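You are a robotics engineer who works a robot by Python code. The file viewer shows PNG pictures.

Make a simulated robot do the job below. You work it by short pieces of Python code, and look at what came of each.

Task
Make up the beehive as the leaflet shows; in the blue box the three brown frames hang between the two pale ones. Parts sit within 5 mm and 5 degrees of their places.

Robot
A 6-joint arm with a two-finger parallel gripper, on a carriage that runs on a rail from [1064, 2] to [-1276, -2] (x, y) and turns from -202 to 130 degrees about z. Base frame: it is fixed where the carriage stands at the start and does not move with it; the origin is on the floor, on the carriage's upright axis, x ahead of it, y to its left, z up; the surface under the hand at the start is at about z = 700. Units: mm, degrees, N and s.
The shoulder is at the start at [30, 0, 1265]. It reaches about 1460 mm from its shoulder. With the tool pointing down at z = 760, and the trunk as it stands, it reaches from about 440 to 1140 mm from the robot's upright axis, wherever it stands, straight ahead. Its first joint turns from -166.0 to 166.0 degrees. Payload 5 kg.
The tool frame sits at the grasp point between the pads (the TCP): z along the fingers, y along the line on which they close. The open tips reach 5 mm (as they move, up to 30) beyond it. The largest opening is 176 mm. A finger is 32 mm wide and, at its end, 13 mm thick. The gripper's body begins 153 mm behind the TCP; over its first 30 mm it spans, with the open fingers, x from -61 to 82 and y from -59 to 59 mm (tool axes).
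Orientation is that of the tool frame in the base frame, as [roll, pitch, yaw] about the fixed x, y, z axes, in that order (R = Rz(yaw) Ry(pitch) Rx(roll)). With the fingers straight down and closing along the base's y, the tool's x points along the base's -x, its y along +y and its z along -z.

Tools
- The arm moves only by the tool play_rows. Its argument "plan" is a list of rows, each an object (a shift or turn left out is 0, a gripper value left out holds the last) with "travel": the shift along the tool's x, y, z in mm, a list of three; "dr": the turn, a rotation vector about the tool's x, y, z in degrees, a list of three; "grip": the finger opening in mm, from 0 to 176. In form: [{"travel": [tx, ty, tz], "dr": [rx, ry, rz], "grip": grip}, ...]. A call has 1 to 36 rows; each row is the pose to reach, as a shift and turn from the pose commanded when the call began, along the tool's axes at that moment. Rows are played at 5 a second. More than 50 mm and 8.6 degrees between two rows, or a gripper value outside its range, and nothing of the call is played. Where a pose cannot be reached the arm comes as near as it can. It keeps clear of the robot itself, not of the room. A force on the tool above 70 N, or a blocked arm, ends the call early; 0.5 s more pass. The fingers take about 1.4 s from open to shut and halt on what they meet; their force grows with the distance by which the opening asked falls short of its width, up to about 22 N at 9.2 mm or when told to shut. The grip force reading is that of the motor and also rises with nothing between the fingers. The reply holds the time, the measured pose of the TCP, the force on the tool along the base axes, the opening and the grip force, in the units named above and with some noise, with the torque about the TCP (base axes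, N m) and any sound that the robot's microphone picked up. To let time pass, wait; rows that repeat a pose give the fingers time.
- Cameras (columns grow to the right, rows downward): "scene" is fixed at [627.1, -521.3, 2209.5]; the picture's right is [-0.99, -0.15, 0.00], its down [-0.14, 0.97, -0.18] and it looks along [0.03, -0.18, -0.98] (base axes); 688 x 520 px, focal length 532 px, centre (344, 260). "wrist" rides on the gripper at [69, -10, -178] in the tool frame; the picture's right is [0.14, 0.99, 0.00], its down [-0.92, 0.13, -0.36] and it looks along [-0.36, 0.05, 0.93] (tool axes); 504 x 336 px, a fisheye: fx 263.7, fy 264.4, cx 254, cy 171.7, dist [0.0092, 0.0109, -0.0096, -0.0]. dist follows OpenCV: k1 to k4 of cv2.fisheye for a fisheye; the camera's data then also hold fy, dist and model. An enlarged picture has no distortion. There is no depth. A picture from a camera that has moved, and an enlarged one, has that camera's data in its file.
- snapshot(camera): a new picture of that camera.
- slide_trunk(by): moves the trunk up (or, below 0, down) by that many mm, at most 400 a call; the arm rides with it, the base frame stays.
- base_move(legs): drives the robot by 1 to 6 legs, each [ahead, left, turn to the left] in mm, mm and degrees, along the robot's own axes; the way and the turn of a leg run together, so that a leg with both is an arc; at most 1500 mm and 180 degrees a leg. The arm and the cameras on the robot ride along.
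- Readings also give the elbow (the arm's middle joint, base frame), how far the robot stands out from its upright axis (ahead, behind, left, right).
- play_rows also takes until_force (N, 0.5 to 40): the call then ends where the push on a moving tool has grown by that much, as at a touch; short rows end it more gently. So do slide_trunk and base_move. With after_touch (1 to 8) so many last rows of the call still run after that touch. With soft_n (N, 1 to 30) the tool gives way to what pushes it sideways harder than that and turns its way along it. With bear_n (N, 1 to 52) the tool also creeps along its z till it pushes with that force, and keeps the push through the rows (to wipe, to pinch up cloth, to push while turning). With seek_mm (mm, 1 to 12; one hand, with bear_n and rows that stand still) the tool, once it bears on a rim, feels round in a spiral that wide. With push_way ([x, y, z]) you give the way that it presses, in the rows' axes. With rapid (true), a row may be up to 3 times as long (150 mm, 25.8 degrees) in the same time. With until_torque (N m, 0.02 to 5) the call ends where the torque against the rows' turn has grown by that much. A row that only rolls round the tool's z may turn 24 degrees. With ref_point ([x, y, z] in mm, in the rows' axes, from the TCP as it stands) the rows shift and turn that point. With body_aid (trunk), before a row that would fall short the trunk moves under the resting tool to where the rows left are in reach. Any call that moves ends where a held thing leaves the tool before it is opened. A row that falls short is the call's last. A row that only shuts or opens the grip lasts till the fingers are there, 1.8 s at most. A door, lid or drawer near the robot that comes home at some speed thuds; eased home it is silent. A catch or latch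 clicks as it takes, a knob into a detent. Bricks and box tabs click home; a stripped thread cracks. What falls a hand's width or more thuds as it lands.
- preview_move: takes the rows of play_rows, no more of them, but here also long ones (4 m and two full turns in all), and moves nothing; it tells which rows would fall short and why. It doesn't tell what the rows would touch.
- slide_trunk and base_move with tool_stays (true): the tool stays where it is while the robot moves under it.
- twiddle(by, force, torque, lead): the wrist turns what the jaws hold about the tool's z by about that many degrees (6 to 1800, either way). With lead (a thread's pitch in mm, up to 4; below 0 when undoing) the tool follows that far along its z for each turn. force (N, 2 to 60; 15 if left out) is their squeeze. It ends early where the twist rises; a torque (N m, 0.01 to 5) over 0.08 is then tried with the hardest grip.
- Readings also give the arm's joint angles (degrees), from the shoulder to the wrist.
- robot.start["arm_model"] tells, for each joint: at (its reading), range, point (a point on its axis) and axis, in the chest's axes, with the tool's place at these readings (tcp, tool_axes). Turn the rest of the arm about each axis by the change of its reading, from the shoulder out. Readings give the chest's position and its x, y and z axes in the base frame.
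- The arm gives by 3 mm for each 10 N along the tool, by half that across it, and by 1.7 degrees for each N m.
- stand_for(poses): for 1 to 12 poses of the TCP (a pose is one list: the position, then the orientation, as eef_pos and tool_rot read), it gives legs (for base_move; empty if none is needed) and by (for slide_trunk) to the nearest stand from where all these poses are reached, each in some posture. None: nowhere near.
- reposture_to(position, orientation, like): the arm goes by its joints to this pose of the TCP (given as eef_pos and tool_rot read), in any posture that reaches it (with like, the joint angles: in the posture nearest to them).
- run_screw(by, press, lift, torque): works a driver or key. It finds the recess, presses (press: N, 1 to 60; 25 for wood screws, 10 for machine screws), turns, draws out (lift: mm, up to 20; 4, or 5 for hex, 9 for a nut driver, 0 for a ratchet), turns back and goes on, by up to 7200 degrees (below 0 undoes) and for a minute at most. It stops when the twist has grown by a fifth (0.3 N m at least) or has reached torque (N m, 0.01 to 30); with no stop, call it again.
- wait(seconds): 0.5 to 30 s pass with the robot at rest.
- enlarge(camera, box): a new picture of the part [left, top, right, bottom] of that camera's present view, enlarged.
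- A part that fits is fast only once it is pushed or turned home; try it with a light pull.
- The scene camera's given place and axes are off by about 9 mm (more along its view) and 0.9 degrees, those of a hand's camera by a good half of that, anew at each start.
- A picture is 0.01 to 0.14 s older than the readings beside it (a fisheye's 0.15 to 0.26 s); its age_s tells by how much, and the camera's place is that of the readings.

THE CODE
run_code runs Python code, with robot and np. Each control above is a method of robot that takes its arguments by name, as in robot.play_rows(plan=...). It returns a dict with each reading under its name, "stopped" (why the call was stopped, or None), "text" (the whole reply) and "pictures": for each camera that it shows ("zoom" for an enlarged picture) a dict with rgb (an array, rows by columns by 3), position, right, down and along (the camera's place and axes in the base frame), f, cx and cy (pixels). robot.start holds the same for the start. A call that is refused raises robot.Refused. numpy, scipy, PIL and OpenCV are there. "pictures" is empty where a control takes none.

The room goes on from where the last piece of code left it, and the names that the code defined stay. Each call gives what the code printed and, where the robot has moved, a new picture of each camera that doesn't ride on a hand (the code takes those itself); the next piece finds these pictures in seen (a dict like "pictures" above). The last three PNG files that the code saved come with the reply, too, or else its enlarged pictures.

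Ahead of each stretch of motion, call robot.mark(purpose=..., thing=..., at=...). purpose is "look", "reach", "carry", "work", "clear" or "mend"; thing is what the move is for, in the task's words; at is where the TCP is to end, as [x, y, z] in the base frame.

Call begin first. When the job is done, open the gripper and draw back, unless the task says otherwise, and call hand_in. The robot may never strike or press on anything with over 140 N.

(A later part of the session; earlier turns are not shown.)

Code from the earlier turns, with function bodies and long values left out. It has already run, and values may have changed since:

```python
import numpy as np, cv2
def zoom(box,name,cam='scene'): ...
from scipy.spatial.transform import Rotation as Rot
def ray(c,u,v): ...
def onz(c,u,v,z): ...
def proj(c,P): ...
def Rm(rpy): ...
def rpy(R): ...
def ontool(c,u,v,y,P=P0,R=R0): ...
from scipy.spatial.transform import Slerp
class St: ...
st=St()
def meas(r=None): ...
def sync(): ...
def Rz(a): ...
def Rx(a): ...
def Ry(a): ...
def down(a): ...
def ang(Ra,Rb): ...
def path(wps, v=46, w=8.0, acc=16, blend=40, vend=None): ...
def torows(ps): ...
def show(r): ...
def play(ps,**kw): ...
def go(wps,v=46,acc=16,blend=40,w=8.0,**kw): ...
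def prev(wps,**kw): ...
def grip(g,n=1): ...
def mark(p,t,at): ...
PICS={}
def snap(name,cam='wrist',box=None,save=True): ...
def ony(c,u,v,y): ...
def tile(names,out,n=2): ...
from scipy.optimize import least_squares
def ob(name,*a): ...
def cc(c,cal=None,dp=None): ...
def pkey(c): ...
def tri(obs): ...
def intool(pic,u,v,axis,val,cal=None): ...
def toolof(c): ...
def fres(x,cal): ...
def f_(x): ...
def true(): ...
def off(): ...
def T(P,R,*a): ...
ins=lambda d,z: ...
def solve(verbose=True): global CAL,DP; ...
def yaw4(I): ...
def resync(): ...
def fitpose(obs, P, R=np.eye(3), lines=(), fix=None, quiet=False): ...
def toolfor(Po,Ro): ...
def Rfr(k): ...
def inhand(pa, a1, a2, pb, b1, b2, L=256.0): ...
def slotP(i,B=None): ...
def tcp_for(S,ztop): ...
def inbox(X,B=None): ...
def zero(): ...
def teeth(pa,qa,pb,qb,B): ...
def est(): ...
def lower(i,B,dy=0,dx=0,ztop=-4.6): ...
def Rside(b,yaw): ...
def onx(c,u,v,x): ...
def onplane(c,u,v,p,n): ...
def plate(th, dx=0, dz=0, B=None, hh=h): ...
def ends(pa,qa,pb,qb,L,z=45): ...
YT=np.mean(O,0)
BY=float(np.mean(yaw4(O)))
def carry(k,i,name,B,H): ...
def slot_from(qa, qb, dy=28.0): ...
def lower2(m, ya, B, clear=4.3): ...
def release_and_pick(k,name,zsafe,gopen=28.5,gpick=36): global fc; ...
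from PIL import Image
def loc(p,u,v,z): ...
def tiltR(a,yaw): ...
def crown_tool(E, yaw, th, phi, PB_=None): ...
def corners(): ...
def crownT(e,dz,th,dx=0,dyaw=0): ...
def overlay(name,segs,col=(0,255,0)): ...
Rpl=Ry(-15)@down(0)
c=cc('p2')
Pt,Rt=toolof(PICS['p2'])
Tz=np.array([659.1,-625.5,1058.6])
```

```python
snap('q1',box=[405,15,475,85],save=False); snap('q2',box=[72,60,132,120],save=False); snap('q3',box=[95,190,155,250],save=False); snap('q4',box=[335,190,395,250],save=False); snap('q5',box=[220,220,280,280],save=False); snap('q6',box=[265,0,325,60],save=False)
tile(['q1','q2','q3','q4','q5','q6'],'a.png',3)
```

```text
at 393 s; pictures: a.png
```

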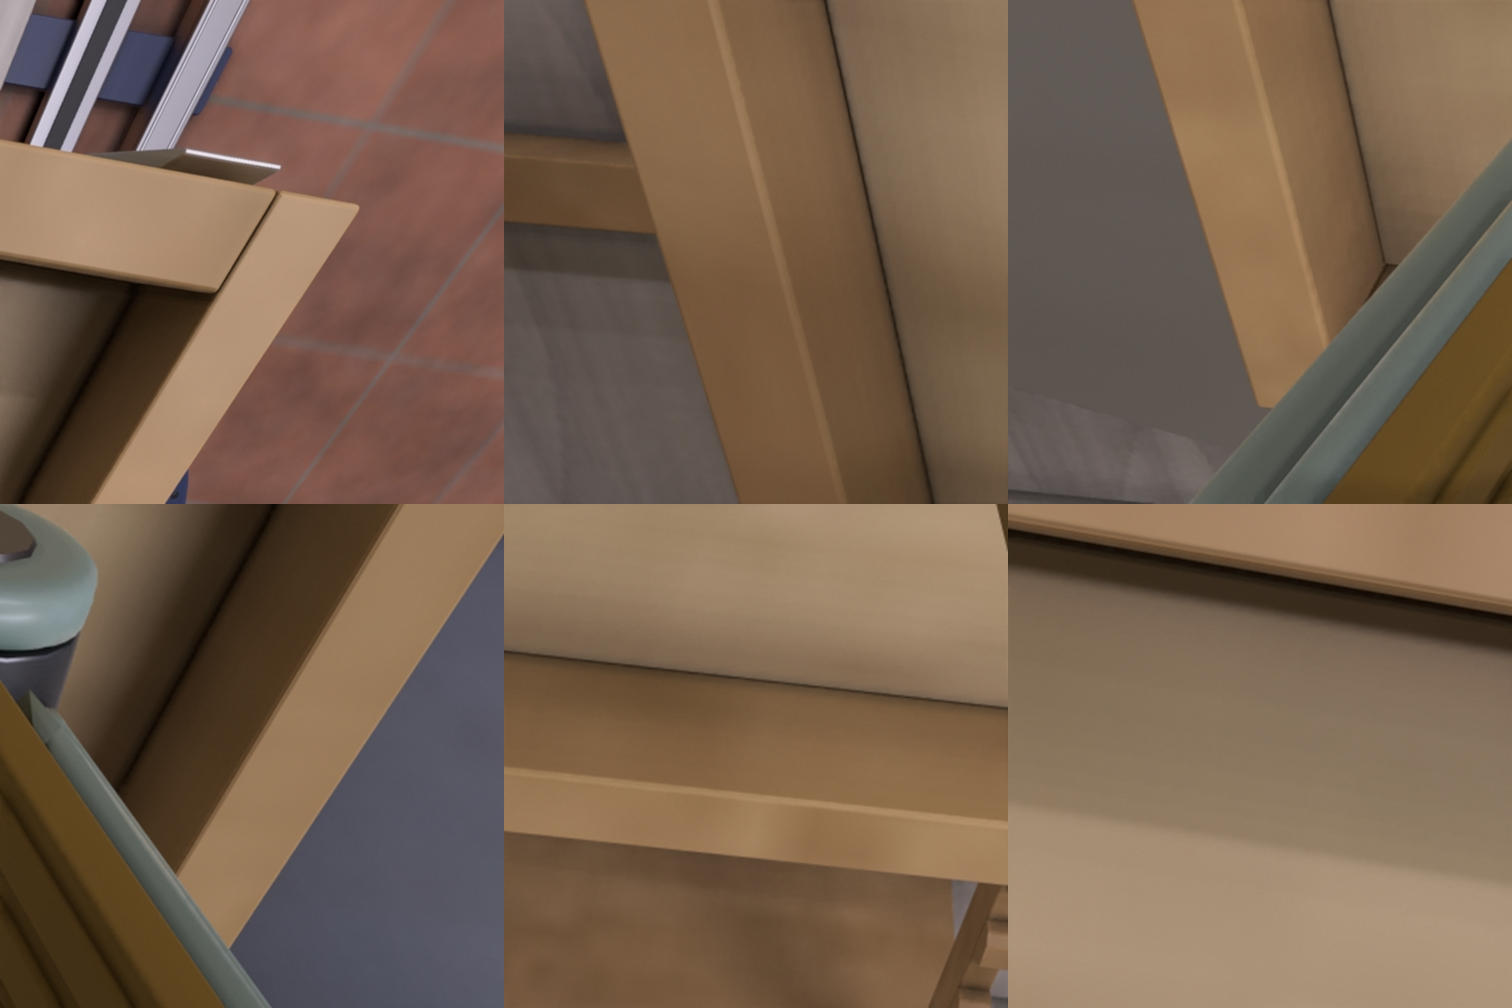

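```python
h=140; hi=124
obs=[('q1',360,206,(-h,h,0)),('q1',217,291,(-hi,hi,0)),('q3',1259-1008,407,(h,-h,0))]
L=[('q2',586-504,0,(-h,-h,0),(h,-h,0)),('q2',740-504,503,(-h,-h,0),(h,-h,0)),('q4',503,537-504,(-h,h,0),(h,h,0)),('q4',230,947-504,(-h,h,0),(h,h,0)),('q5',0,831-504,(h,-h,0),(h,h,0)),('q5',450,880-504,(h,-h,0),(h,h,0)),('q1',0,141,(-h,-h,0),(-h,h,0)),('q6',0,529-504,(-hi,-h,0),(-hi,h,0))]
P1,R1=fitpose(obs,YT+[0,0,30],Rz(BY),lines=L)
for z in (-20,-22,-24):
    Pc,Rc=P1,R1
    print(z,[loc(*q,z) for q in [('q3',1385-1008,264),('q2',880-504,245),('q4',200,640-504),('q5',250,680-504)]])
c=cc('p2'); Pt,Rt=toolof(PICS['p2']); z=Pt[2]-17.3
a,b,t,bt=[onz(c,*q,z) for q in [(95,348),(386,366),(248,240),(234,483)]]; print('plug top in board',R1.T@((a+b+t+bt)/4-P1), Pt)
```

```text
fit [ 666.  -624.7 1050.4] [-0.2 -0.  -0.6] res [0.2 0.6 0. ] [ 0.1 -0.1  0.1 -0.2 -0.  -0.1 -0.1 -0.1]
-20 [array([ 121.7, -123.3,  -20. ]), array([ -50.9, -122.8,  -20. ]), array([ 47.7, 122.6, -20. ]), array([122.,  12., -20.])]
-22 [array([ 124.2, -124.4,  -22. ]), array([ -50.2, -124. ,  -22. ]), array([ 49.5, 124. , -22. ]), array([124.5,  12.2, -22. ])]
-24 [array([ 126.7, -125.6,  -24. ]), array([ -49.4, -125.2,  -24. ]), array([ 51.2, 125.3, -24. ]), array([127. ,  12.5, -24. ])]
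plug top in board [ 0.2  0.3 -4.4] [ 659.4 -624.5 1063.3]
at 393 s; pictures: none, as the robot has not moved
```

```python
resync()
mark('clear','red plug',st.P+[0,0,60])
grip(47)
snap('p2b',box=[215,105,295,185],save=False); tile(['p2','p2b'],'a.png'); print(st.r['text'])
```

```text
t 393.7 stop: None | P [ 660.  -624.4 1063.7] rpy [180.0, 15.2, 179.9] | F [1.1, 0.5, 0.0] T [-0.05, -0.04, 0.03] | g 47.2 0.3
   meas-cmd [0.6 0.1 0.4] [-0.1 -0.   0. ] J [115.5, 41.9, 0.0, 114.6, 25.6, 32.9, -138.6]
   > mean force: [-0.16, -0.15, 0.36]
   > joints allow a turn about the tool's z of: [310.0, -30.0]
time: 393.7
eef_pos: [660.0, -624.4, 1063.7]
tool_rot: [180.0, 15.2, 179.9]
wrist_force: [1.1, 0.5, 0.0]
mean force: [-0.16, -0.15, 0.36]
ft_torque: [-0.05, -0.04, 0.03]
grip_width: 47.2
grasp_force: 0.3
joint angles: [115.5, 41.9, 0.0, 114.6, 25.6, 32.9, -138.6]
elbow: [670.4, -418.7, 1799.4]
joints allow a turn about the tool's z of: [310.0, -30.0]
trunk travel left (down, up): [-312.0, 38.0]
robot x, y, heading: [848.9, -2.2, -0.3]
stands out: [448.0, 2355.0, 338.0, 700.0]
chest position: [847.4, 2.4, 1345.9]
chest axes: [[1.0, -0.0087, 0.0], [0.0087, 1.0, 0.0], [0.0, 0.0, 1.0]]
at 394 s; pictures: scene, a.png
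```

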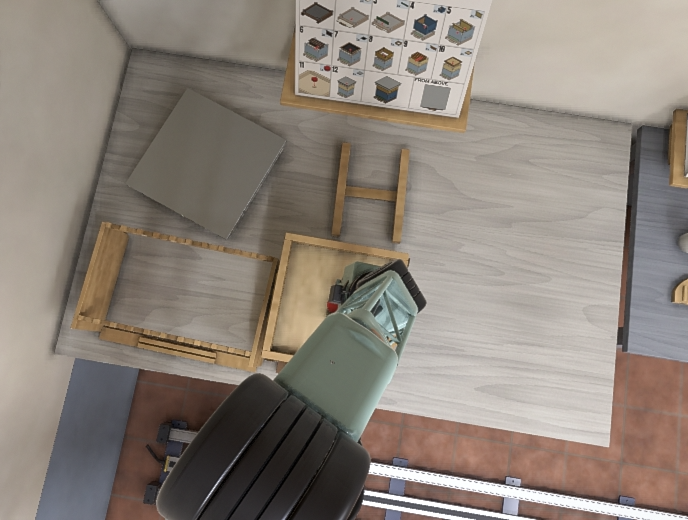

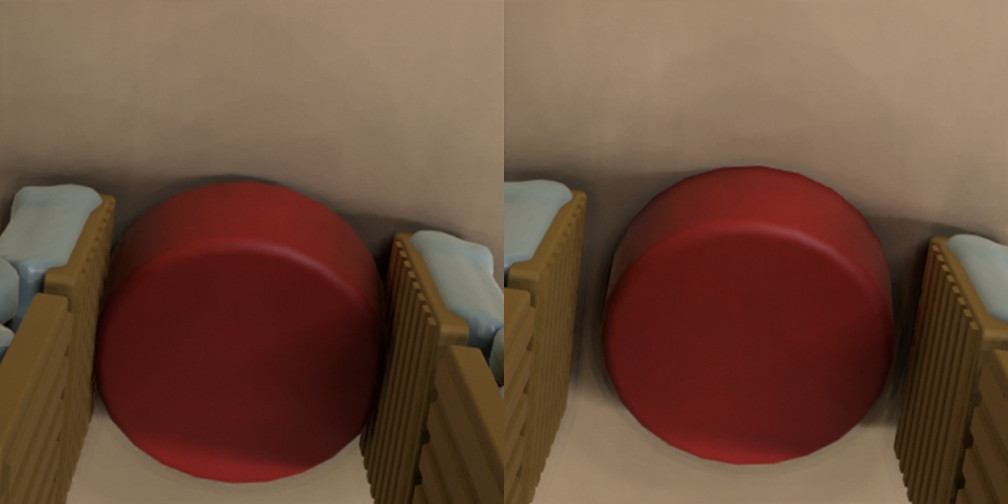

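```python
snap('r1','scene',box=[172,75,212,105],save=False); snap('r2','scene',box=[262,128,302,158],save=False); snap('r3','scene',box=[112,170,152,200],save=False); snap('r4','scene',box=[212,220,252,250],save=False)
tile(['r1','r2','r3','r4'],'a.png')
snap('r5','scene',box=[235,165,275,195],save=False); snap('l1','scene',box=[328,68,368,102],save=False); snap('l2','scene',box=[364,68,410,108],save=False); snap('l3','scene',box=[410,76,460,116],save=False); tile(['r5','l1','l2','l3'],'b.png')
```

```text
at 394 s; pictures: a.png, b.png
```

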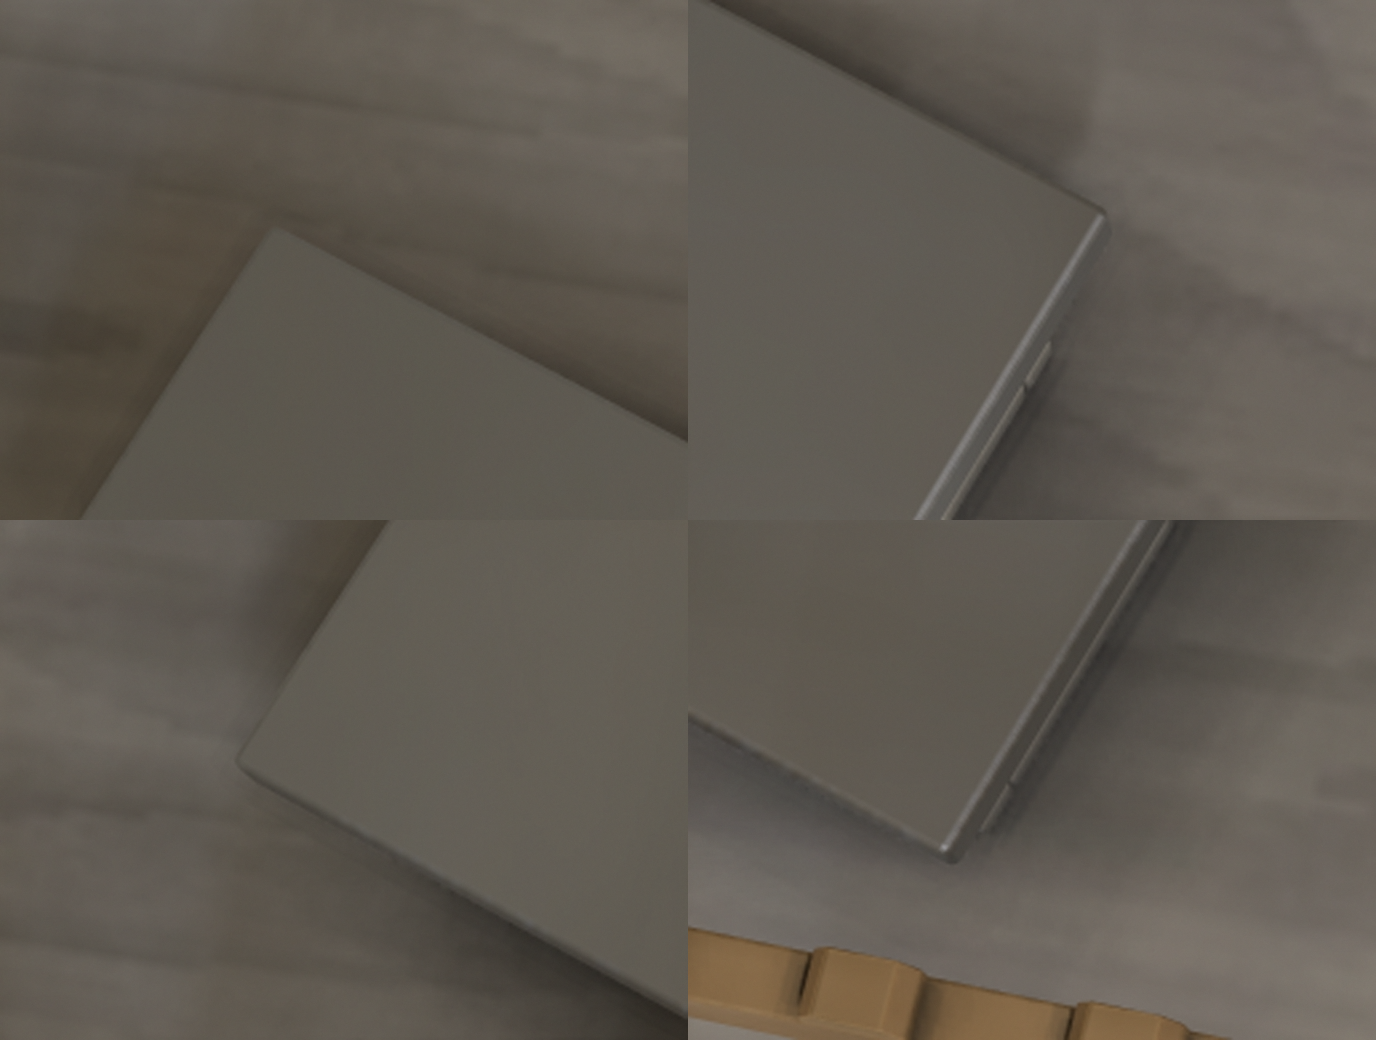

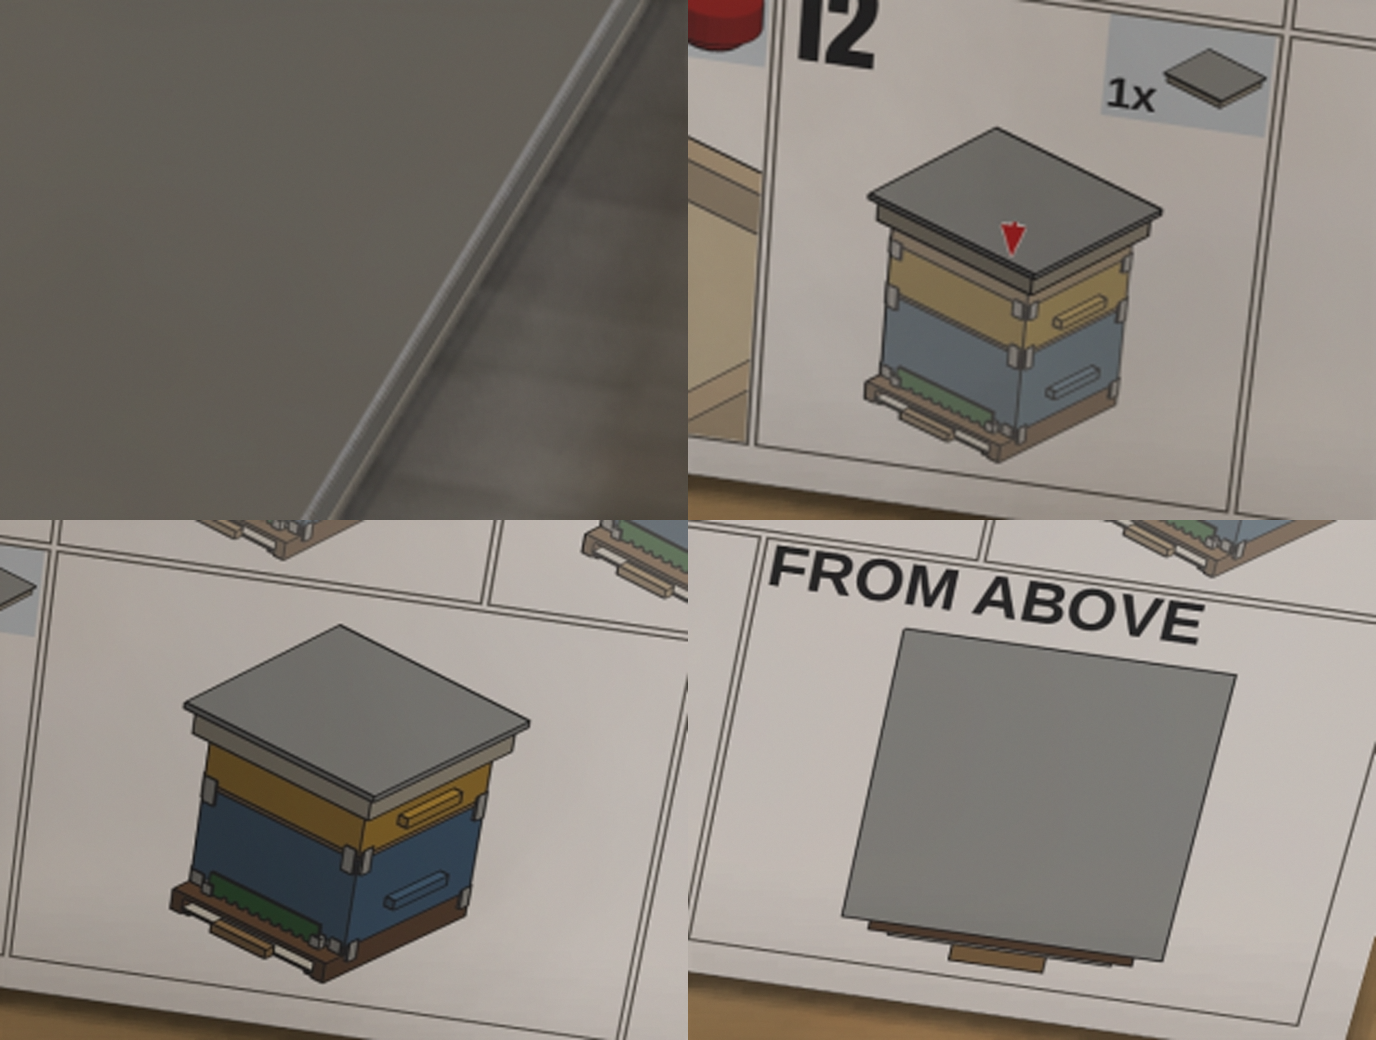

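```python
for z in (752,755):
    X=[onz(cc(n),u,v,z) for n,u,v in [('r1',275,225),('r2',1106-688,212),('r4',944-688,853-520),('r3',235,760-520)]]
    RC=np.mean(X,0); RY=np.degrees(np.arctan2(*(X[0]-X[1]+X[3]-X[2])[1::-1]))
    print(z,X,RC,RY,[round(np.linalg.norm(X[i]-X[i-1]),1) for i in range(4)])
    f=lambda n,u,v,zz: Rz(-RY)@(onz(cc(n),u,v,zz)-RC)
    print('skirt foot',[f(*q,699.5) for q in [('r2',1054-688,343),('r2',1030-688,390),('r4',1013-688,785-520),('r4',985-688,834-520)]])
    print('eave bottom',[[f(*q,z-t) for q in [('r2',1113-688,228),('r4',956-688,866-520)]] for t in (8,10)])
AM=robot.start['arm_model']
def fk(J,chest):
    pts=np.array(AM['point']+[AM['tcp']],float); ax=np.array(AM['axis'],float); TA=np.array(AM['tool_axes'],float).T
    for i in range(7):
        if np.linalg.norm(ax[i])<0.5: continue
        Q=Rot.from_rotvec(ax[i]*(J[i]-AM['at'][i]),degrees=True).as_matrix()
        pts[i+1:]=(pts[i+1:]-pts[i])@Q.T+pts[i]; ax[i+1:]=ax[i+1:]@Q.T; TA=Q@TA
    A=Rz(0.5); return pts@A.T+chest,ax@A.T,A@TA
CH=np.array(st.r['chest position']); J0=np.array(st.r['joint angles'])
p,a,TA=fk(J0,CH); print(p,rpy(TA), st.r['elbow'])
```

```text
752 [array([ 1214.5, -1215.8,   752. ]), array([  895.7, -1102.8,   752. ]), array([1008.7, -783.1,  752. ]), array([1327.5, -896.2,  752. ])] [1111.6 -999.5  752. ] -19.52139066463823 [np.float64(339.0), np.float64(338.3), np.float64(339.0), np.float64(338.2)]
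skirt foot [array([-157.8, -158.9,  -52.5]), array([-158.5, -148.6,  -52.5]), array([-158. ,  148. ,  -52.5]), array([-158.3,  158.3,  -52.5])]
eave bottom [[array([-169.3, -170. ,   -8. ]), array([-169.9,  169.8,   -8. ])], [array([-168.7, -170.6,  -10. ]), array([-169.3,  169.6,  -10. ])]]
755 [array([ 1213.4, -1214.4,   755. ]), array([  895.2, -1101.6,   755. ]), array([1008. , -782.6,  755. ]), array([1326.1, -895.4,  755. ])] [1110.6 -998.5  755. ] -19.52139066463822 [np.float64(338.3), np.float64(337.6), np.float64(338.3), np.float64(337.5)]
skirt foot [array([-156.5, -159.5,  -55.5]), array([-157.3, -149.2,  -55.5]), array([-156.8,  147.4,  -55.5]), array([-157. ,  157.7,  -55.5])]
eave bottom [[array([-168.9, -169.7,   -8. ]), array([-169.6,  169.5,   -8. ])], [array([-168.3, -170.3,  -10. ]), array([-169. ,  169.3,  -10. ])]]
[[ 877.4    2.7 1167.9]
 [ 877.4    2.7 1345.9]
 [ 822.4 -115.3 1491. ]
 [ 679.9 -420.9 1799.4]
 [ 637.1 -512.6 1679.3]
 [ 583.1 -628.2 1385.8]
 [ 601.4 -627.9 1318.3]
 [ 670.1 -626.7 1064.4]] [ 180.    15.1 -179.1] [670.4, -418.7, 1799.4]
at 394 s; pictures: none, as the robot has not moved
```

```python
def fk(J,chest=None):
    chest=CH if chest is None else chest
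    pts=np.array(AM['point']+[AM['tcp']],float); ax=np.array(AM['axis'],float); TA=np.array(AM['tool_axes'],float).T
    for i in range(7):
        if np.linalg.norm(ax[i])<0.5: continue
        Q=Rot.from_rotvec(ax[i]*(J[i]-AM['at'][i]),degrees=True).as_matrix()
        pts[i+1:]=(pts[i+1:]-pts[i])@Q.T+pts[i]; ax[i+1:]=ax[i+1:]@Q.T; TA=Q@TA
    A=Rz(-0.5); return pts@A.T+chest,ax@A.T,A@TA
print(fk(J0)[0][-1])
def ik(P,R,J,chest=None):
    idx=[0,1,3,4,5,6]
    def res(x):
        Jq=np.zeros(7); Jq[idx]=x; p,a,TA=fk(Jq,chest)
        return np.concatenate([p[-1]-P,300*Rot.from_matrix(TA@R.T).as_rotvec()])
    s=least_squares(res,np.array(J)[idx]); Jq=np.zeros(7); Jq[idx]=s.x; return Jq,np.linalg.norm(s.fun)
def dbox(X,lo,hi_): return np.linalg.norm(np.maximum(0,np.maximum(np.array(lo)-X,X-np.array(hi_))),axis=-1)
HL,HH=[519,-769,700],[811,-479,1050]
def clear(J,chest=None):
    p,a,TA=fk(J,chest); t=np.linspace(0,1,20)[:,None]
    fa=p[5]+(p[4]-p[5])*t; tl=p[5]+(p[7]-150*TA[:,2]-p[5])*t
    return round(float(dbox(fa,HL,HH).min())),round(float(dbox(tl,HL,HH).min()))
RC=np.array([1111.0,-998.9,753.5]); RY=-19.5
def Rr(beta,yaw,side):
    # tool pointing along +x of the yaw frame, beta below horizontal; side=+1: camera on +y
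    z=np.array([np.cos(np.radians(beta)),0,-np.sin(np.radians(beta))]); x=np.array([0,side,0.]); return Rz(yaw)@np.array([x,np.cross(z,x),z]).T
B0=RC+Rz(RY)@[-169,0,-9]
for side in (1,-1):
    print('side',side)
    J=np.array([100,80,0,75,0,50,0 if side>0 else -170.])
    for beta in (50,45,40,35,30):
        R=Rr(beta,RY,side); P=B0-18*R[:,2]+[0,0,8]; J,e=ik(P,R,J); print(beta,np.round(J),round(e,1),clear(J))
    J=np.array([100,80,0,75,0,50,0 if side>0 else -170.])
    for beta,P,yw in [(45,B0+Rz(RY)@[115,0,230],RY),(80,B0+Rz(RY)@[200,0,310],RY),(82,[1050,-850,1260],-10),(76,[770,-625,1225],0),(45,[690,-625,1170],0),(20,[550,-625,1140],0),(10,[495,-625,1100],0),(0,[478,-625,1052],0)]:
        J,e=ik(np.array(P,float),Rr(beta,yw,side),J); print(beta,np.round(J),round(e,1),clear(J))
```

```text
[ 659.2 -623.5 1064.4]
side 1
50 [ 99.  78.   0.  77.  72.  42. -53.] 0.0 (78, 98)
45 [100.  80.   0.  76.  76.  46. -57.] 0.0 (64, 91)
40 [101.  82.   0.  75.  78.  51. -60.] 0.0 (50, 84)
35 [103.  84.   0.  74.  81.  56. -63.] 0.0 (36, 77)
30 [104.  86.   0.  72.  83.  60. -65.] 0.0 (23, 72)
45 [ 92.  65.   0.  81.  72.  45. -42.] 0.0 (210, 200)
80 [78. 63.  0. 61. 11. 52. 25.] 0.0 (483, 412)
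82 [81. 39.  0. 86. 10. 53. 13.] 0.0 (578, 427)
76 [106.  28.   0. 116.  20.  42. -32.] 0.0 (498, 321)
45 [123.  43.   0. 106.  40.  66. -62.] 0.0 (361, 226)
20 [135.  62.   0.  84.  41.  96. -67.] 0.0 (348, 179)
10 [138.  72.   0.  72.  43. 108. -66.] 0.0 (360, 188)
0 [139.  81.   0.  63.  47. 117. -64.] 0.0 (327, 191)
side -1
50 [  99.   78.    0.   77.   72.   42. -233.] 0.0 (78, 98)
45 [ 100.   80.    0.   76.   76.   46. -237.] 0.0 (64, 91)
40 [ 101.   82.    0.   75.   78.   51. -240.] 0.0 (50, 84)
35 [ 103.   84.    0.   74.   81.   56. -243.] 0.0 (36, 78)
30 [ 104.   86.    0.   72.   83.   60. -245.] 0.0 (23, 72)
45 [  92.   65.    0.   81.   72.   45. -222.] 0.0 (210, 200)
80 [  78.   63.    0.   61.   11.   52. -155.] 0.0 (483, 412)
82 [  81.   39.    0.   86.   10.   53. -167.] 0.0 (578, 427)
76 [ 106.   28.    0.  116.   20.   42. -212.] 0.0 (498, 321)
45 [ 123.   43.    0.  106.   40.   66. -242.] 0.0 (361, 226)
20 [ 135.   62.    0.   84.   41.   96. -247.] 0.0 (348, 179)
10 [ 138.   72.    0.   72.   43.  108. -246.] 0.0 (360, 188)
0 [ 139.   81.    0.   63.   47.  117. -244.] 0.0 (327, 191)
at 394 s; pictures: none, as the robot has not moved
```

```python
snap('w1','scene',box=[290,235,450,375],save=False)
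p,a,TA=fk(J0)
t=(p[4]-p[5])/np.linalg.norm(p[4]-p[5]); e1=a[5]; e2=np.cross(t,e1)
pts=[p[5]+t*d+e1*s for d in (0,60,120,180) for s in (-50,0,50)]
overlay('w1',pts); PICS['w1']['rgb0']=PICS['w1']['rgb']; PICS['w1']['rgb']=PICS['w1_o']['rgb']
overlay('w1',[p[5]+t*d+e2*s for d in (0,60,120,180) for s in (-50,50)],(255,0,0)); Image.fromarray(PICS['w1_o']['rgb']).resize((1032,780)).save('a.png')
print(t,e1,e2)
```

```text
[0.2 0.4 0.9] [ 0.6 -0.8  0.2] [ 0.8  0.6 -0.4]
at 394 s; pictures: a.png
```

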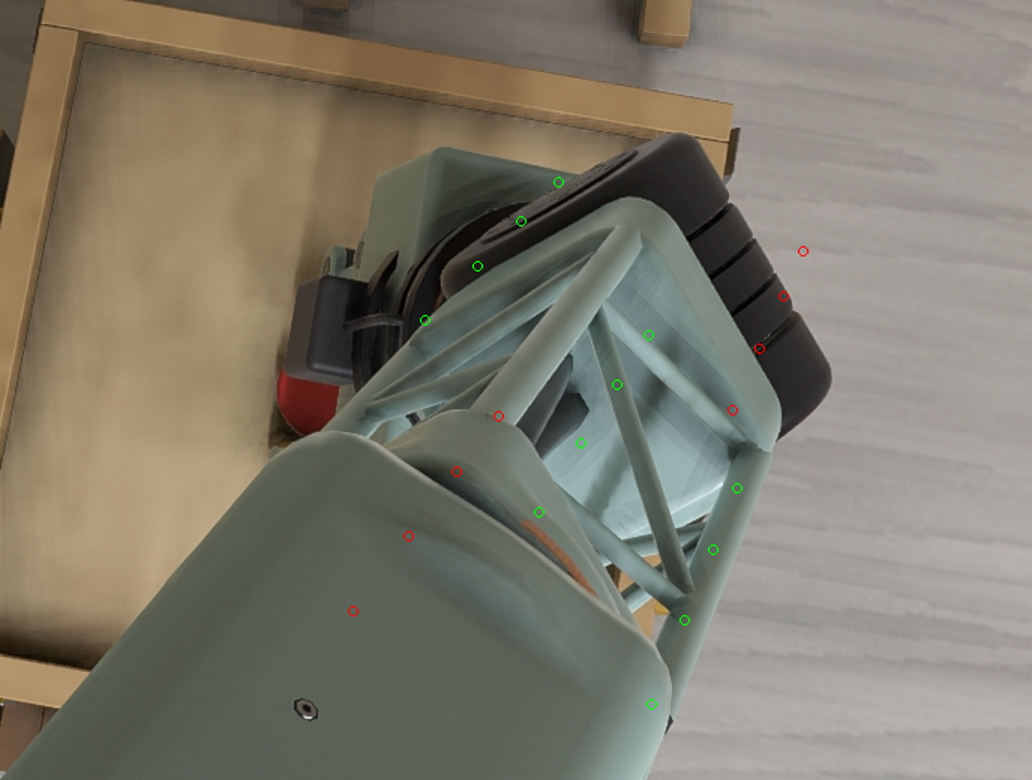

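```python
BETA=47; TPL=8.5
def eave_tool(B,beta,yaw,L,th=0.):
    # B: the plate's lower edge; lower pad through B, reaching L past it; plate tilted by th
    R=Rr(beta,yaw,1); psi=np.radians(beta-th); a=(L+TPL*np.sin(psi))/np.cos(psi); w=a*np.sin(psi)+TPL*np.cos(psi)
    return np.array(B,float)+(L-30)*R[:,2]+w/2*R[:,1],R,w
RC=np.array([1111.3,-999.2,752.5]); B0=RC+Rz(RY)@[-169.2,0,-TPL]
Pg,Rg,w=eave_tool(B0,BETA,RY,13); print(Pg,w,Rg[:,1])
pre=Pg-45*Rg[:,2]; p=st.P.copy()
sl=Slerp([0,1],Rot.from_matrix([st.R,Rg]))
wps=[(p+[-2,0,16],None,47,14),(p+[-4,-8,62],None,47),([790,-880,1130],sl(0.72).as_matrix(),42),([895,-955,990],Rg,38),(pre+[-12,-12,45],Rg,38),(pre,Rg,38)]
ps=path(wps,v=46,acc=12,blend=40); J=J0.copy()
body=np.array([[x,y,z] for x in(-65,85) for y in(-60,60) for z in(-153,-230)]+[[100,y,z] for y in(-35,15) for z in(-155,-205)]+[[x,y,30] for x in(-16,16) for y in(-38,38)])
for P_,R_,g_ in ps:
    J,e=ik(P_,R_,J); print(np.round(P_),np.round(J),clear(J),round(float(dbox(P_+body@R_.T,HL,HH).min())))
prev(wps,v=46,acc=12,blend=40)
```

```text
[ 950.  -942.1  765.4] 26.40416630825768 [ 0.7 -0.2  0.7]
[ 658. -625. 1073.] [ 116.   41.    0.  114.   25.   34. -138.] (345, 168) 0
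[ 657. -626. 1088.] [ 116.   40.    0.  114.   24.   35. -137.] (360, 183) 5
[ 656. -631. 1112.] [ 115.   39.    0.  113.   23.   37. -135.] (384, 207) 29
[ 663. -646. 1126.] [ 115.   39.    0.  110.   23.   41. -130.] (395, 219) 41
[ 676. -670. 1126.] [ 114.   40.    0.  107.   24.   44. -122.] (391, 218) 39
[ 689. -694. 1126.] [ 113.   42.    0.  104.   25.   48. -114.] (387, 216) 38
[ 702. -719. 1127.] [ 112.   43.    0.  100.   27.   51. -107.] (382, 215) 36
[ 715. -743. 1127.] [112.  45.   0.  97.  29.  53. -99.] (377, 212) 35
[ 729. -767. 1128.] [111.  47.   0.  94.  31.  56. -92.] (372, 210) 37
[ 742. -791. 1128.] [110.  48.   0.  92.  34.  57. -85.] (367, 209) 48
[ 755. -815. 1129.] [110.  49.   0.  89.  36.  59. -78.] (362, 210) 63
[ 768. -840. 1129.] [109.  51.   0.  87.  39.  60. -71.] (359, 213) 80
[ 781. -864. 1129.] [109.  52.   0.  85.  42.  60. -64.] (355, 218) 99
[ 799. -885. 1116.] [108.  54.   0.  84.  45.  59. -58.] (339, 211) 113
[ 823. -903. 1086.] [106.  56.   0.  84.  49.  57. -54.] (308, 191) 110
[ 847. -921. 1053.] [105.  58.   0.  83.  54.  54. -50.] (274, 174) 83
[ 872. -939. 1021.] [104.  61.   0.  83.  58.  52. -46.] (242, 163) 63
[ 891. -951.  985.] [102.  64.   0.  83.  63.  49. -43.] (207, 154) 50
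[ 900. -951.  943.] [102.  67.   0.  82.  65.  48. -46.] (173, 142) 38
[ 904. -948.  898.] [102.  70.   0.  81.  67.  47. -48.] (138, 126) 30
[ 908. -945.  856.] [101.  73.   0.  80.  69.  46. -51.] (112, 110) 26
[ 914. -939.  826.] [101.  75.   0.  80.  71.  46. -53.] (94, 96) 21
[ 919. -934.  807.] [101.  76.   0.  79.  72.  45. -55.] (82, 89) 16
[ 921. -932.  798.] [101.  77.   0.  79.  73.  45. -55.] (77, 87) 13
every row is in reach
at 394 s; pictures: scene
```

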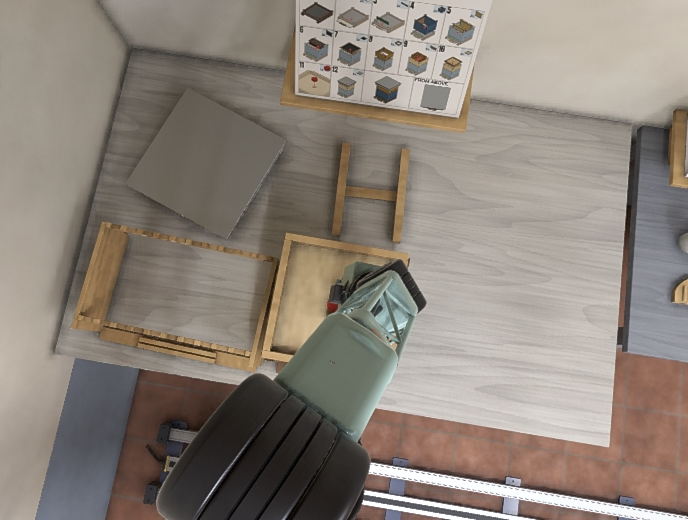

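```python
pre=Pg-40*Rg[:,2]
wps=[(p+[-2,0,16],None,47,14),(p+[-4,-8,62],None,47),([790,-880,1130],sl(0.72).as_matrix(),42),([897,-958,990],Rg,38),(pre+[-10,-14,45],Rg,38,30),(pre,Rg,38,18)]
mark('reach','roof',Pg)
r=go(wps,v=46,acc=12,blend=40)
P,R=off(); snap('p_w'); snap('hv','scene',box=[235,155,425,395])
```

```text
t 399.6 stop: None | P [ 925.4 -930.9  795.4] rpy [137.1, 0.2, 70.7] | F [0.3, 0.2, 0.2] T [0.01, -0.01, -0.01] | g 38.3 0.1
   meas-cmd [1.1 2.1 0.7] [-0.2  0.2  0.2] J [100.5, 76.6, 0.0, 79.6, 73.0, 44.7, -55.6]
   > joints allow a turn about the tool's z of: [220.0, -110.0]
true [ 925.2 -931.5  796.5] [137.    0.1  70.7] cmd-true [-0.9 -1.4 -1.8] [ 0.1 -0.  -0.2]
at 400 s; pictures: scene, p_w.png, hv.png
```

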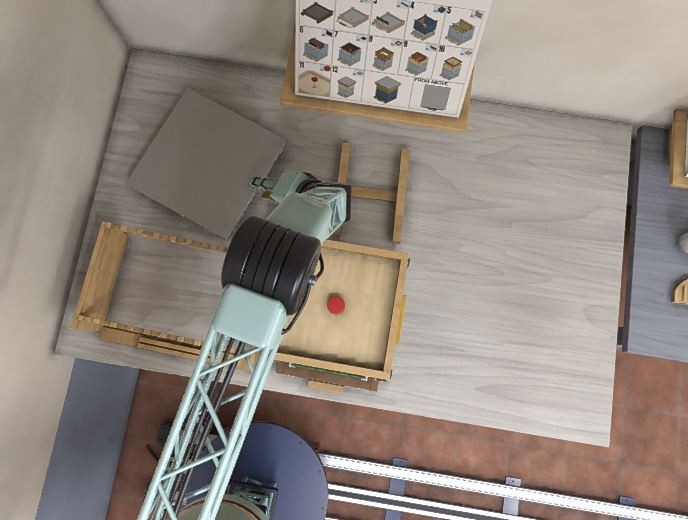

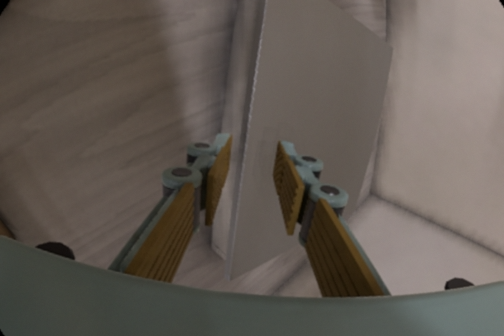

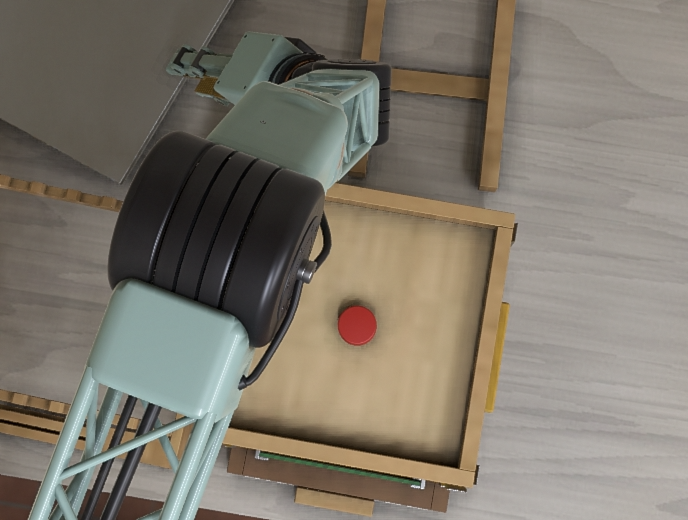

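```python
snap('q1',box=[195,228,255,288],save=False); snap('q2',box=[360,15,420,75],save=False); snap('q3',box=[220,0,280,60],save=False); snap('q4',box=[205,115,295,205],save=False); snap('q5',box=[345,125,405,185],save=False); snap('q6',box=[310,0,370,60],save=False)
for n in ['q1','q2','q3','q4','q5','q6']:
    a=PICS[n]['rgb'].astype(float); lo,hi_=np.percentile(a,[0.5,99.5]); PICS[n+'_o']={'rgb':np.clip((a-lo)/(hi_-lo)*255,0,255).astype(np.uint8)}
tile([n+'_o' for n in ['q1','q2','q3','q4','q5','q6']],'a.png',3)
```

```text
at 400 s; pictures: a.png
```

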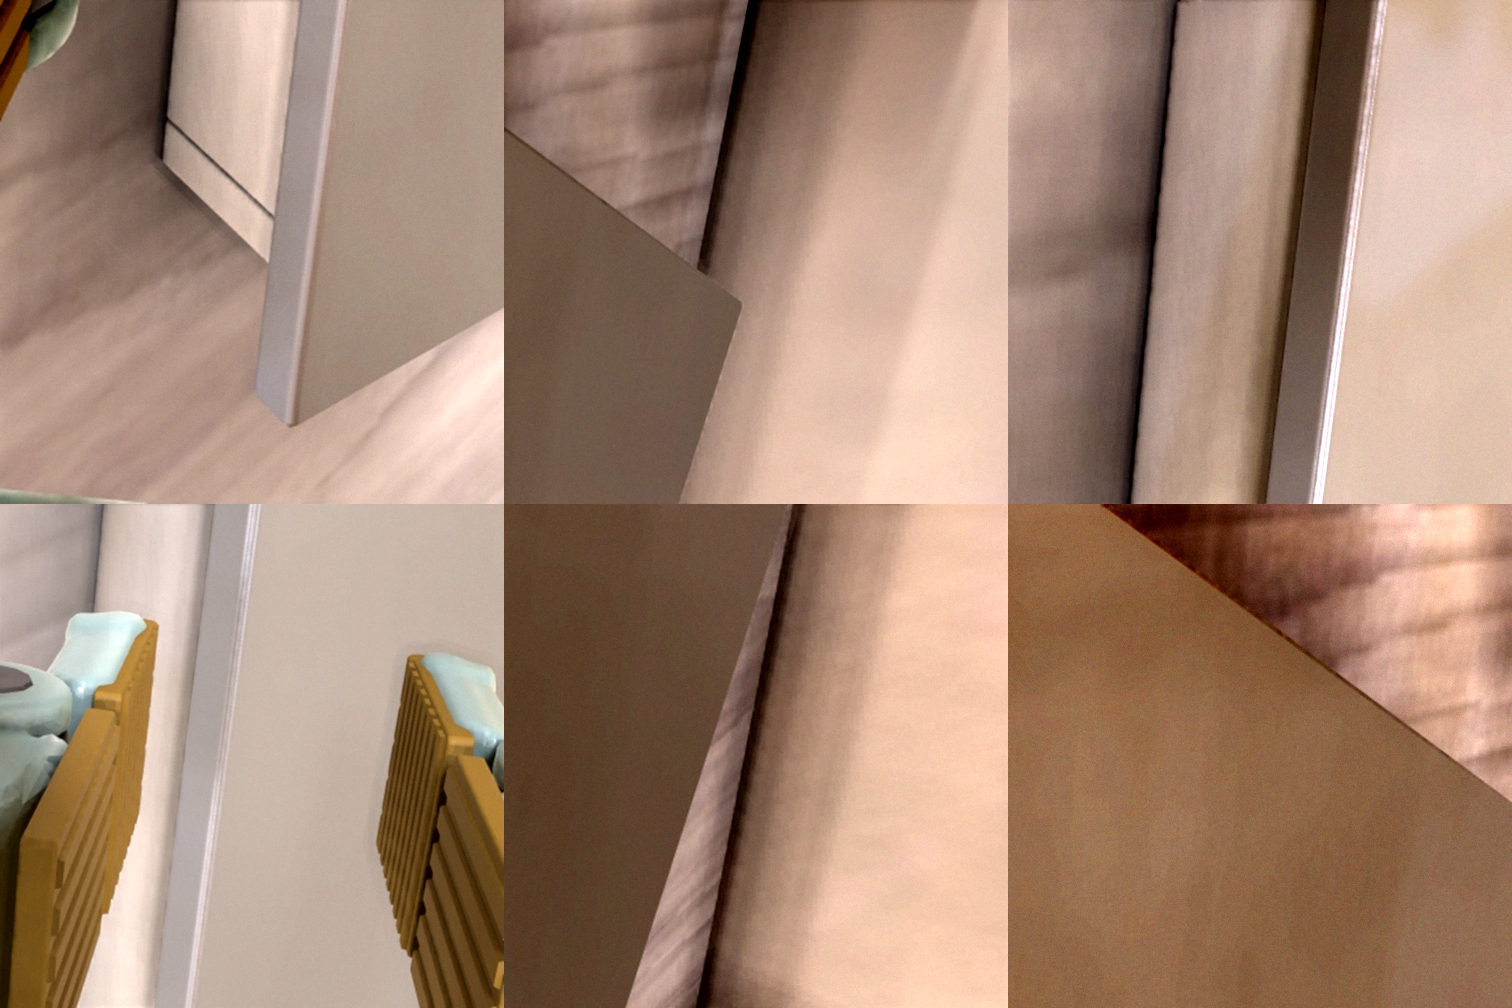

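```python
H=169.2
obs=[('q1',293,428,(-H,-H,0)),('q2',743-504,302,(H,H,0))]
L=[('q3',1384-1008,0,(-H,-H,0),(-H,H,0)),('q3',1322-1008,500,(-H,-H,0),(-H,H,0)),('q4',258,0,(-H,-H,0),(-H,H,0)),('q4',192,500,(-H,-H,0),(-H,H,0)),('q1',503,308,(-H,-H,0),(H,-H,0)),('q5',626-504,503,(H,-H,0),(H,H,0)),('q5',782-504,528-504,(H,-H,0),(H,H,0)),('q6',1104-1008,0,(-H,H,0),(H,H,0)),('q6',503,800-504,(-H,H,0),(H,H,0))]
P1,R1=fitpose(obs,RC,Rz(RY),lines=L)
P1,R1=fitpose(obs,RC,Rz(RY),lines=L,fix={3:0,4:0})
def locx(p,u,v,x,axis=0):
    c=cc(p); X=onplane(c,u,v,P1+R1[:,axis]*x,R1[:,axis]); return R1.T@(X-P1)
print('plate bottom',[locx(*q,-H) for q in [('q1',256,396),('q3',1326-1008,0),('q3',1268-1008,500),('q4',215,0),('q4',156,500)]])
for x in(-159,-158,-157): print(x,'skirt foot',[locx(*q,x) for q in [('q1',162,160),('q1',166,118),('q3',1175-1008,0),('q3',1132-1008,500),('q4',102,0)]])
print('tri foot',R1.T@(tri([('q1',162,160),('r2',1054-688,343)])-P1),'tri corner',tri([('q1',293,428),('r2',1106-688,212)]))
print('tips',[intool('q4',*q,0,x) for q,x in [((156,621-504),16),((410,655-504),16),((378,848-504),-16)]])
```

```text
fit [1112.4 -998.6  755.2] [  0.1   0.  -19.4] res [0.  0.3] [ 0.  -0.4  0.1  0.2 -0.   0.  -0.3 -0.1  0.1]
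fit [1112.5 -998.5  755.2] [  0.    0.  -19.4] res [0.1 0.2] [-0.  -0.4  0.1  0.2 -0.   0.2 -0.3 -0.2  0.1  0.1  0. ]
plate bottom [array([-169.2, -170.6,   -9.9]), array([-169.2,  139.3,  -10.3]), array([-169.2,   81.9,  -10. ]), array([-169.2,   30.7,  -10.4]), array([-169.2,  -64.6,  -10.3])]
-159 skirt foot [array([-159. , -156.5,  -54.5]), array([-159. , -147.2,  -54.4]), array([-159. ,  147.5,  -54.1]), array([-159. ,   81. ,  -53.4]), array([-159. ,   21.5,  -54.4])]
-158 skirt foot [array([-158. , -157.8,  -55.8]), array([-158. , -148.4,  -55.7]), array([-158. ,  148. ,  -55.4]), array([-158. ,   81.1,  -54.7]), array([-158. ,   21.2,  -55.7])]
-157 skirt foot [array([-157. , -159.1,  -57.1]), array([-157. , -149.7,  -57. ]), array([-157. ,  148.4,  -56.7]), array([-157. ,   81.1,  -56. ]), array([-157.,   21.,  -57.])]
tri foot [-157.3 -159.9  -57.5] tri corner [  895.7 -1101.3   755.5]
tips [array([ 16. , -19.7,  28.2]), array([16. , 19.2, 27.7]), array([-16. ,  19.4,  27.6])]
at 400 s; pictures: none, as the robot has not moved
```

```python
TPL=10.; RC=P1.copy(); RY=-19.4
def eave_tool(B,beta,yaw,L,th=0.):
    R=Rr(beta,yaw,1); psi=np.radians(beta-th); a=(L+TPL*np.sin(psi))/np.cos(psi); w=a*np.sin(psi)+TPL*np.cos(psi)
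    return np.array(B,float)+(L-29)*R[:,2]+w/2*R[:,1],R,w
B0=RC+Rz(RY)@[-169.2,0,-TPL]
Pg,Rg,w=eave_tool(B0,BETA,RY,14); print(Pg,w)
st.oP=st.oP*0.4; st.oR=np.eye(3)
r=go([T(Pg-12*Rg[:,2],Rg,38),T(Pg,Rg,38,3)],v=8,blend=3,until_force=5)
P,R=off(); print('err in tool',R.T@(P-Pg))
snap('q4',box=[205,115,295,205],save=False); snap('q3',box=[220,0,280,60],save=False); tile(['q4','q3'],'a.png')
```

```text
[ 953.5 -942.5  766.2] 29.6759537967418
t 402.2 stop: None | P [ 955.  -941.6  766.5] rpy [137.2, 0.1, 70.8] | F [-0.2, 0.2, -0.2] T [-0.03, 0.0, 0.01] | g 38.3 0.1
   meas-cmd [1.9 1.5 1. ] [-0.   0.2  0.2] J [98.5, 79.3, 0.0, 76.6, 74.3, 44.0, -54.9]
   > joints allow a turn about the tool's z of: [220.0, -110.0]
true [ 954.5 -941.7  766. ] [137.2   0.1  70.8] cmd-true [-1.4 -1.3 -0.5] [ 0.1 -0.2 -0.2]
err in tool [1.  0.3 0.7]
at 402 s; pictures: scene, a.png
```

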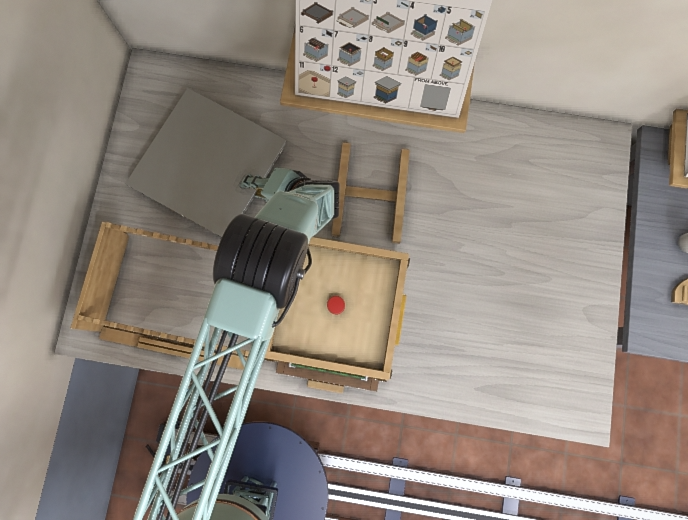

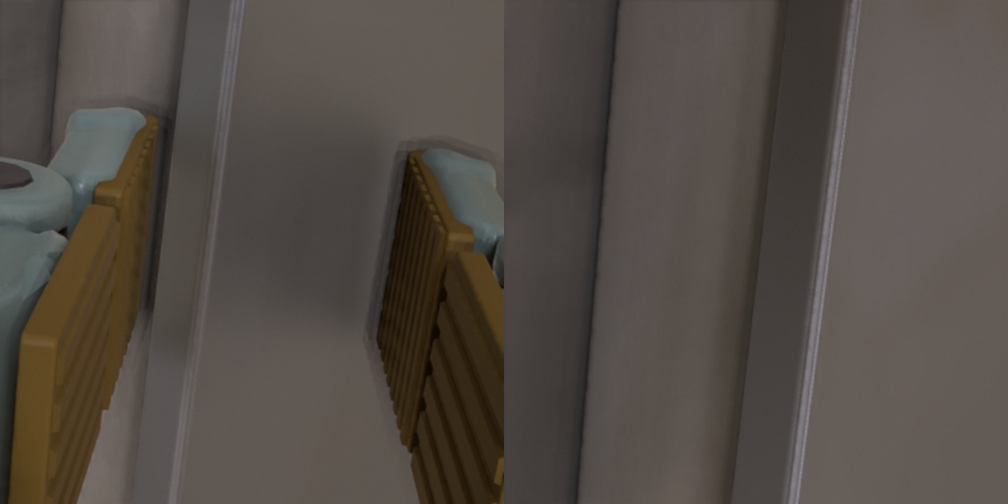

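```python
grip(0); P,R=off()
snap('q4',box=[205,115,295,205],save=False)
ex=Rz(RY)@[1,0,0]
def Barc(th):
    t=np.radians(th); return B0+ex*(327.2-327.2*np.cos(t)+45*np.sin(t))+np.array([0,0,327.2*np.sin(t)+45*np.cos(t)-45])
def tip_pose(th,beta=None,du=0,dz=0):
    beta=BETA if beta is None else beta
    P_,R_,w=eave_tool(Barc(th)+ex*du+[0,0,dz],beta,RY,min(14,11/np.cos(np.radians(beta-th))),th); return P_,R_,0
zero()
mark('carry','roof',[480,-624,1052])
r=go([tip_pose(2),tip_pose(5)],v=8,acc=4,blend=3)
P,R=off(); print(eave_tool(Barc(5),BETA,RY,14,5)[2])
snap('q5',box=[205,115,295,205],save=False); tile(['q4','q5'],'a.png'); snap('p_w')
```

```text
t 402.7 stop: None | P [ 953.9 -941.4  766. ] rpy [136.5, 0.0, 70.8] | F [-0.9, 0.8, -0.3] T [-0.17, -0.56, -0.03] | g 31.3 21.7
   meas-cmd [0.8 1.7 0.5] [-0.2 -0.5  0.2] J [98.7, 79.6, 0.0, 76.5, 74.8, 44.6, -55.4]
   > mean force: [-0.88, 0.24, -0.16]
   > joints allow a turn about the tool's z of: [220.0, -110.0]
true [ 954.1 -942.6  765.7] [136.5  -0.   70.7] cmd-true [-1.  -0.5 -0.2] [ 0.1  0.5 -0.1]
t 404.1 stop: None | P [ 958.  -943.1  793.8] rpy [136.5, 0.0, 70.8] | F [-0.2, -1.3, -2.9] T [-0.11, -0.46, -0.01] | g 27.5 21.5
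   meas-cmd [0.9 0.7 0.4] [-0.2 -0.5  0.2] J [98.4, 77.2, 0.0, 78.3, 74.5, 44.7, -54.5]
   > joints allow a turn about the tool's z of: [220.0, -120.0]
true [ 960.  -943.8  795.2] [136.4  -0.   70.7] cmd-true [-2.9  0.  -1.8] [ 0.1  0.5 -0.1]
26.061983916233523
at 404 s; pictures: scene, a.png, p_w.png
```

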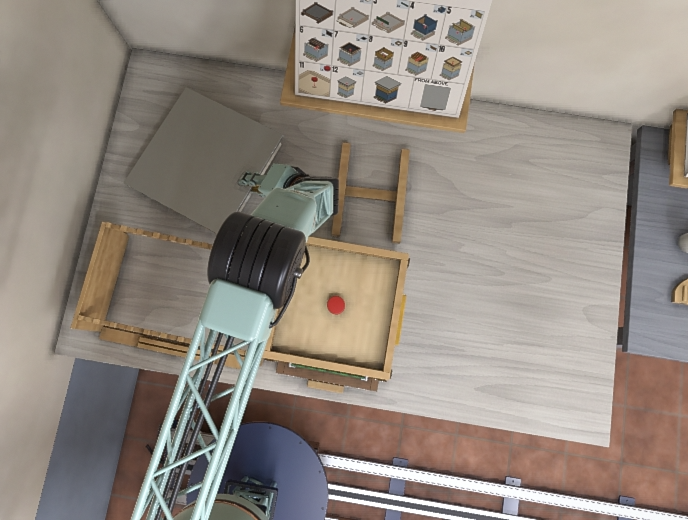

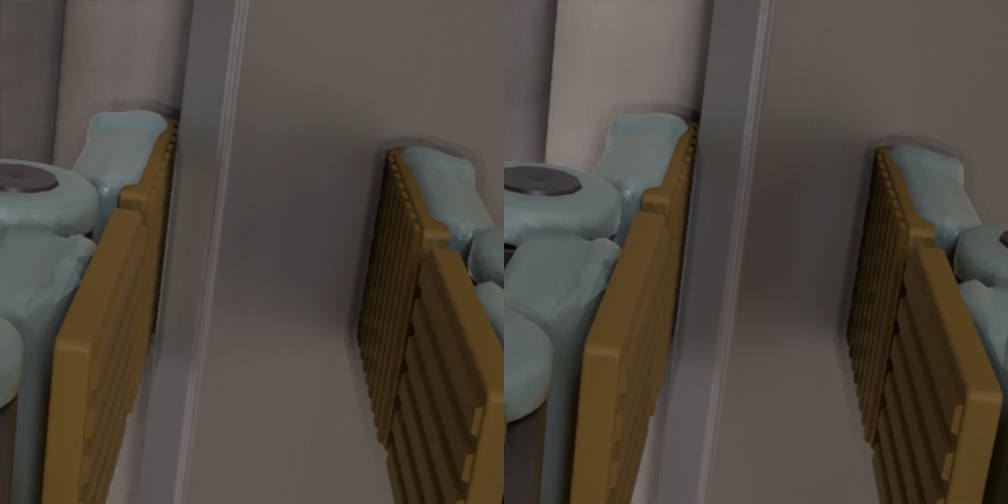

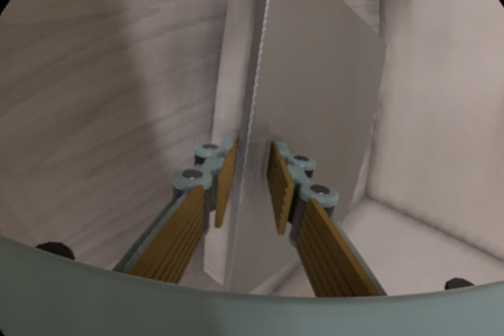

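```python
r=robot.wait(seconds=2.0); print(r['text'][:260])
```

```text
time: 406.1
eef_pos: [957.9, -943.0, 793.8]
tool_rot: [136.3, 0.0, 70.8]
wrist_force: [-0.4, 0.8, -3.3]
mean force: [-0.43, -0.05, -2.97]
ft_torque: [-0.06, -0.5, -0.12]
grip_width: 27.5
grasp_force: 21.7
joint angles: [98.4, 77.3, 0.0, 78.3, 74.6, 44.8, -54.6
at 406 s; pictures: scene
```

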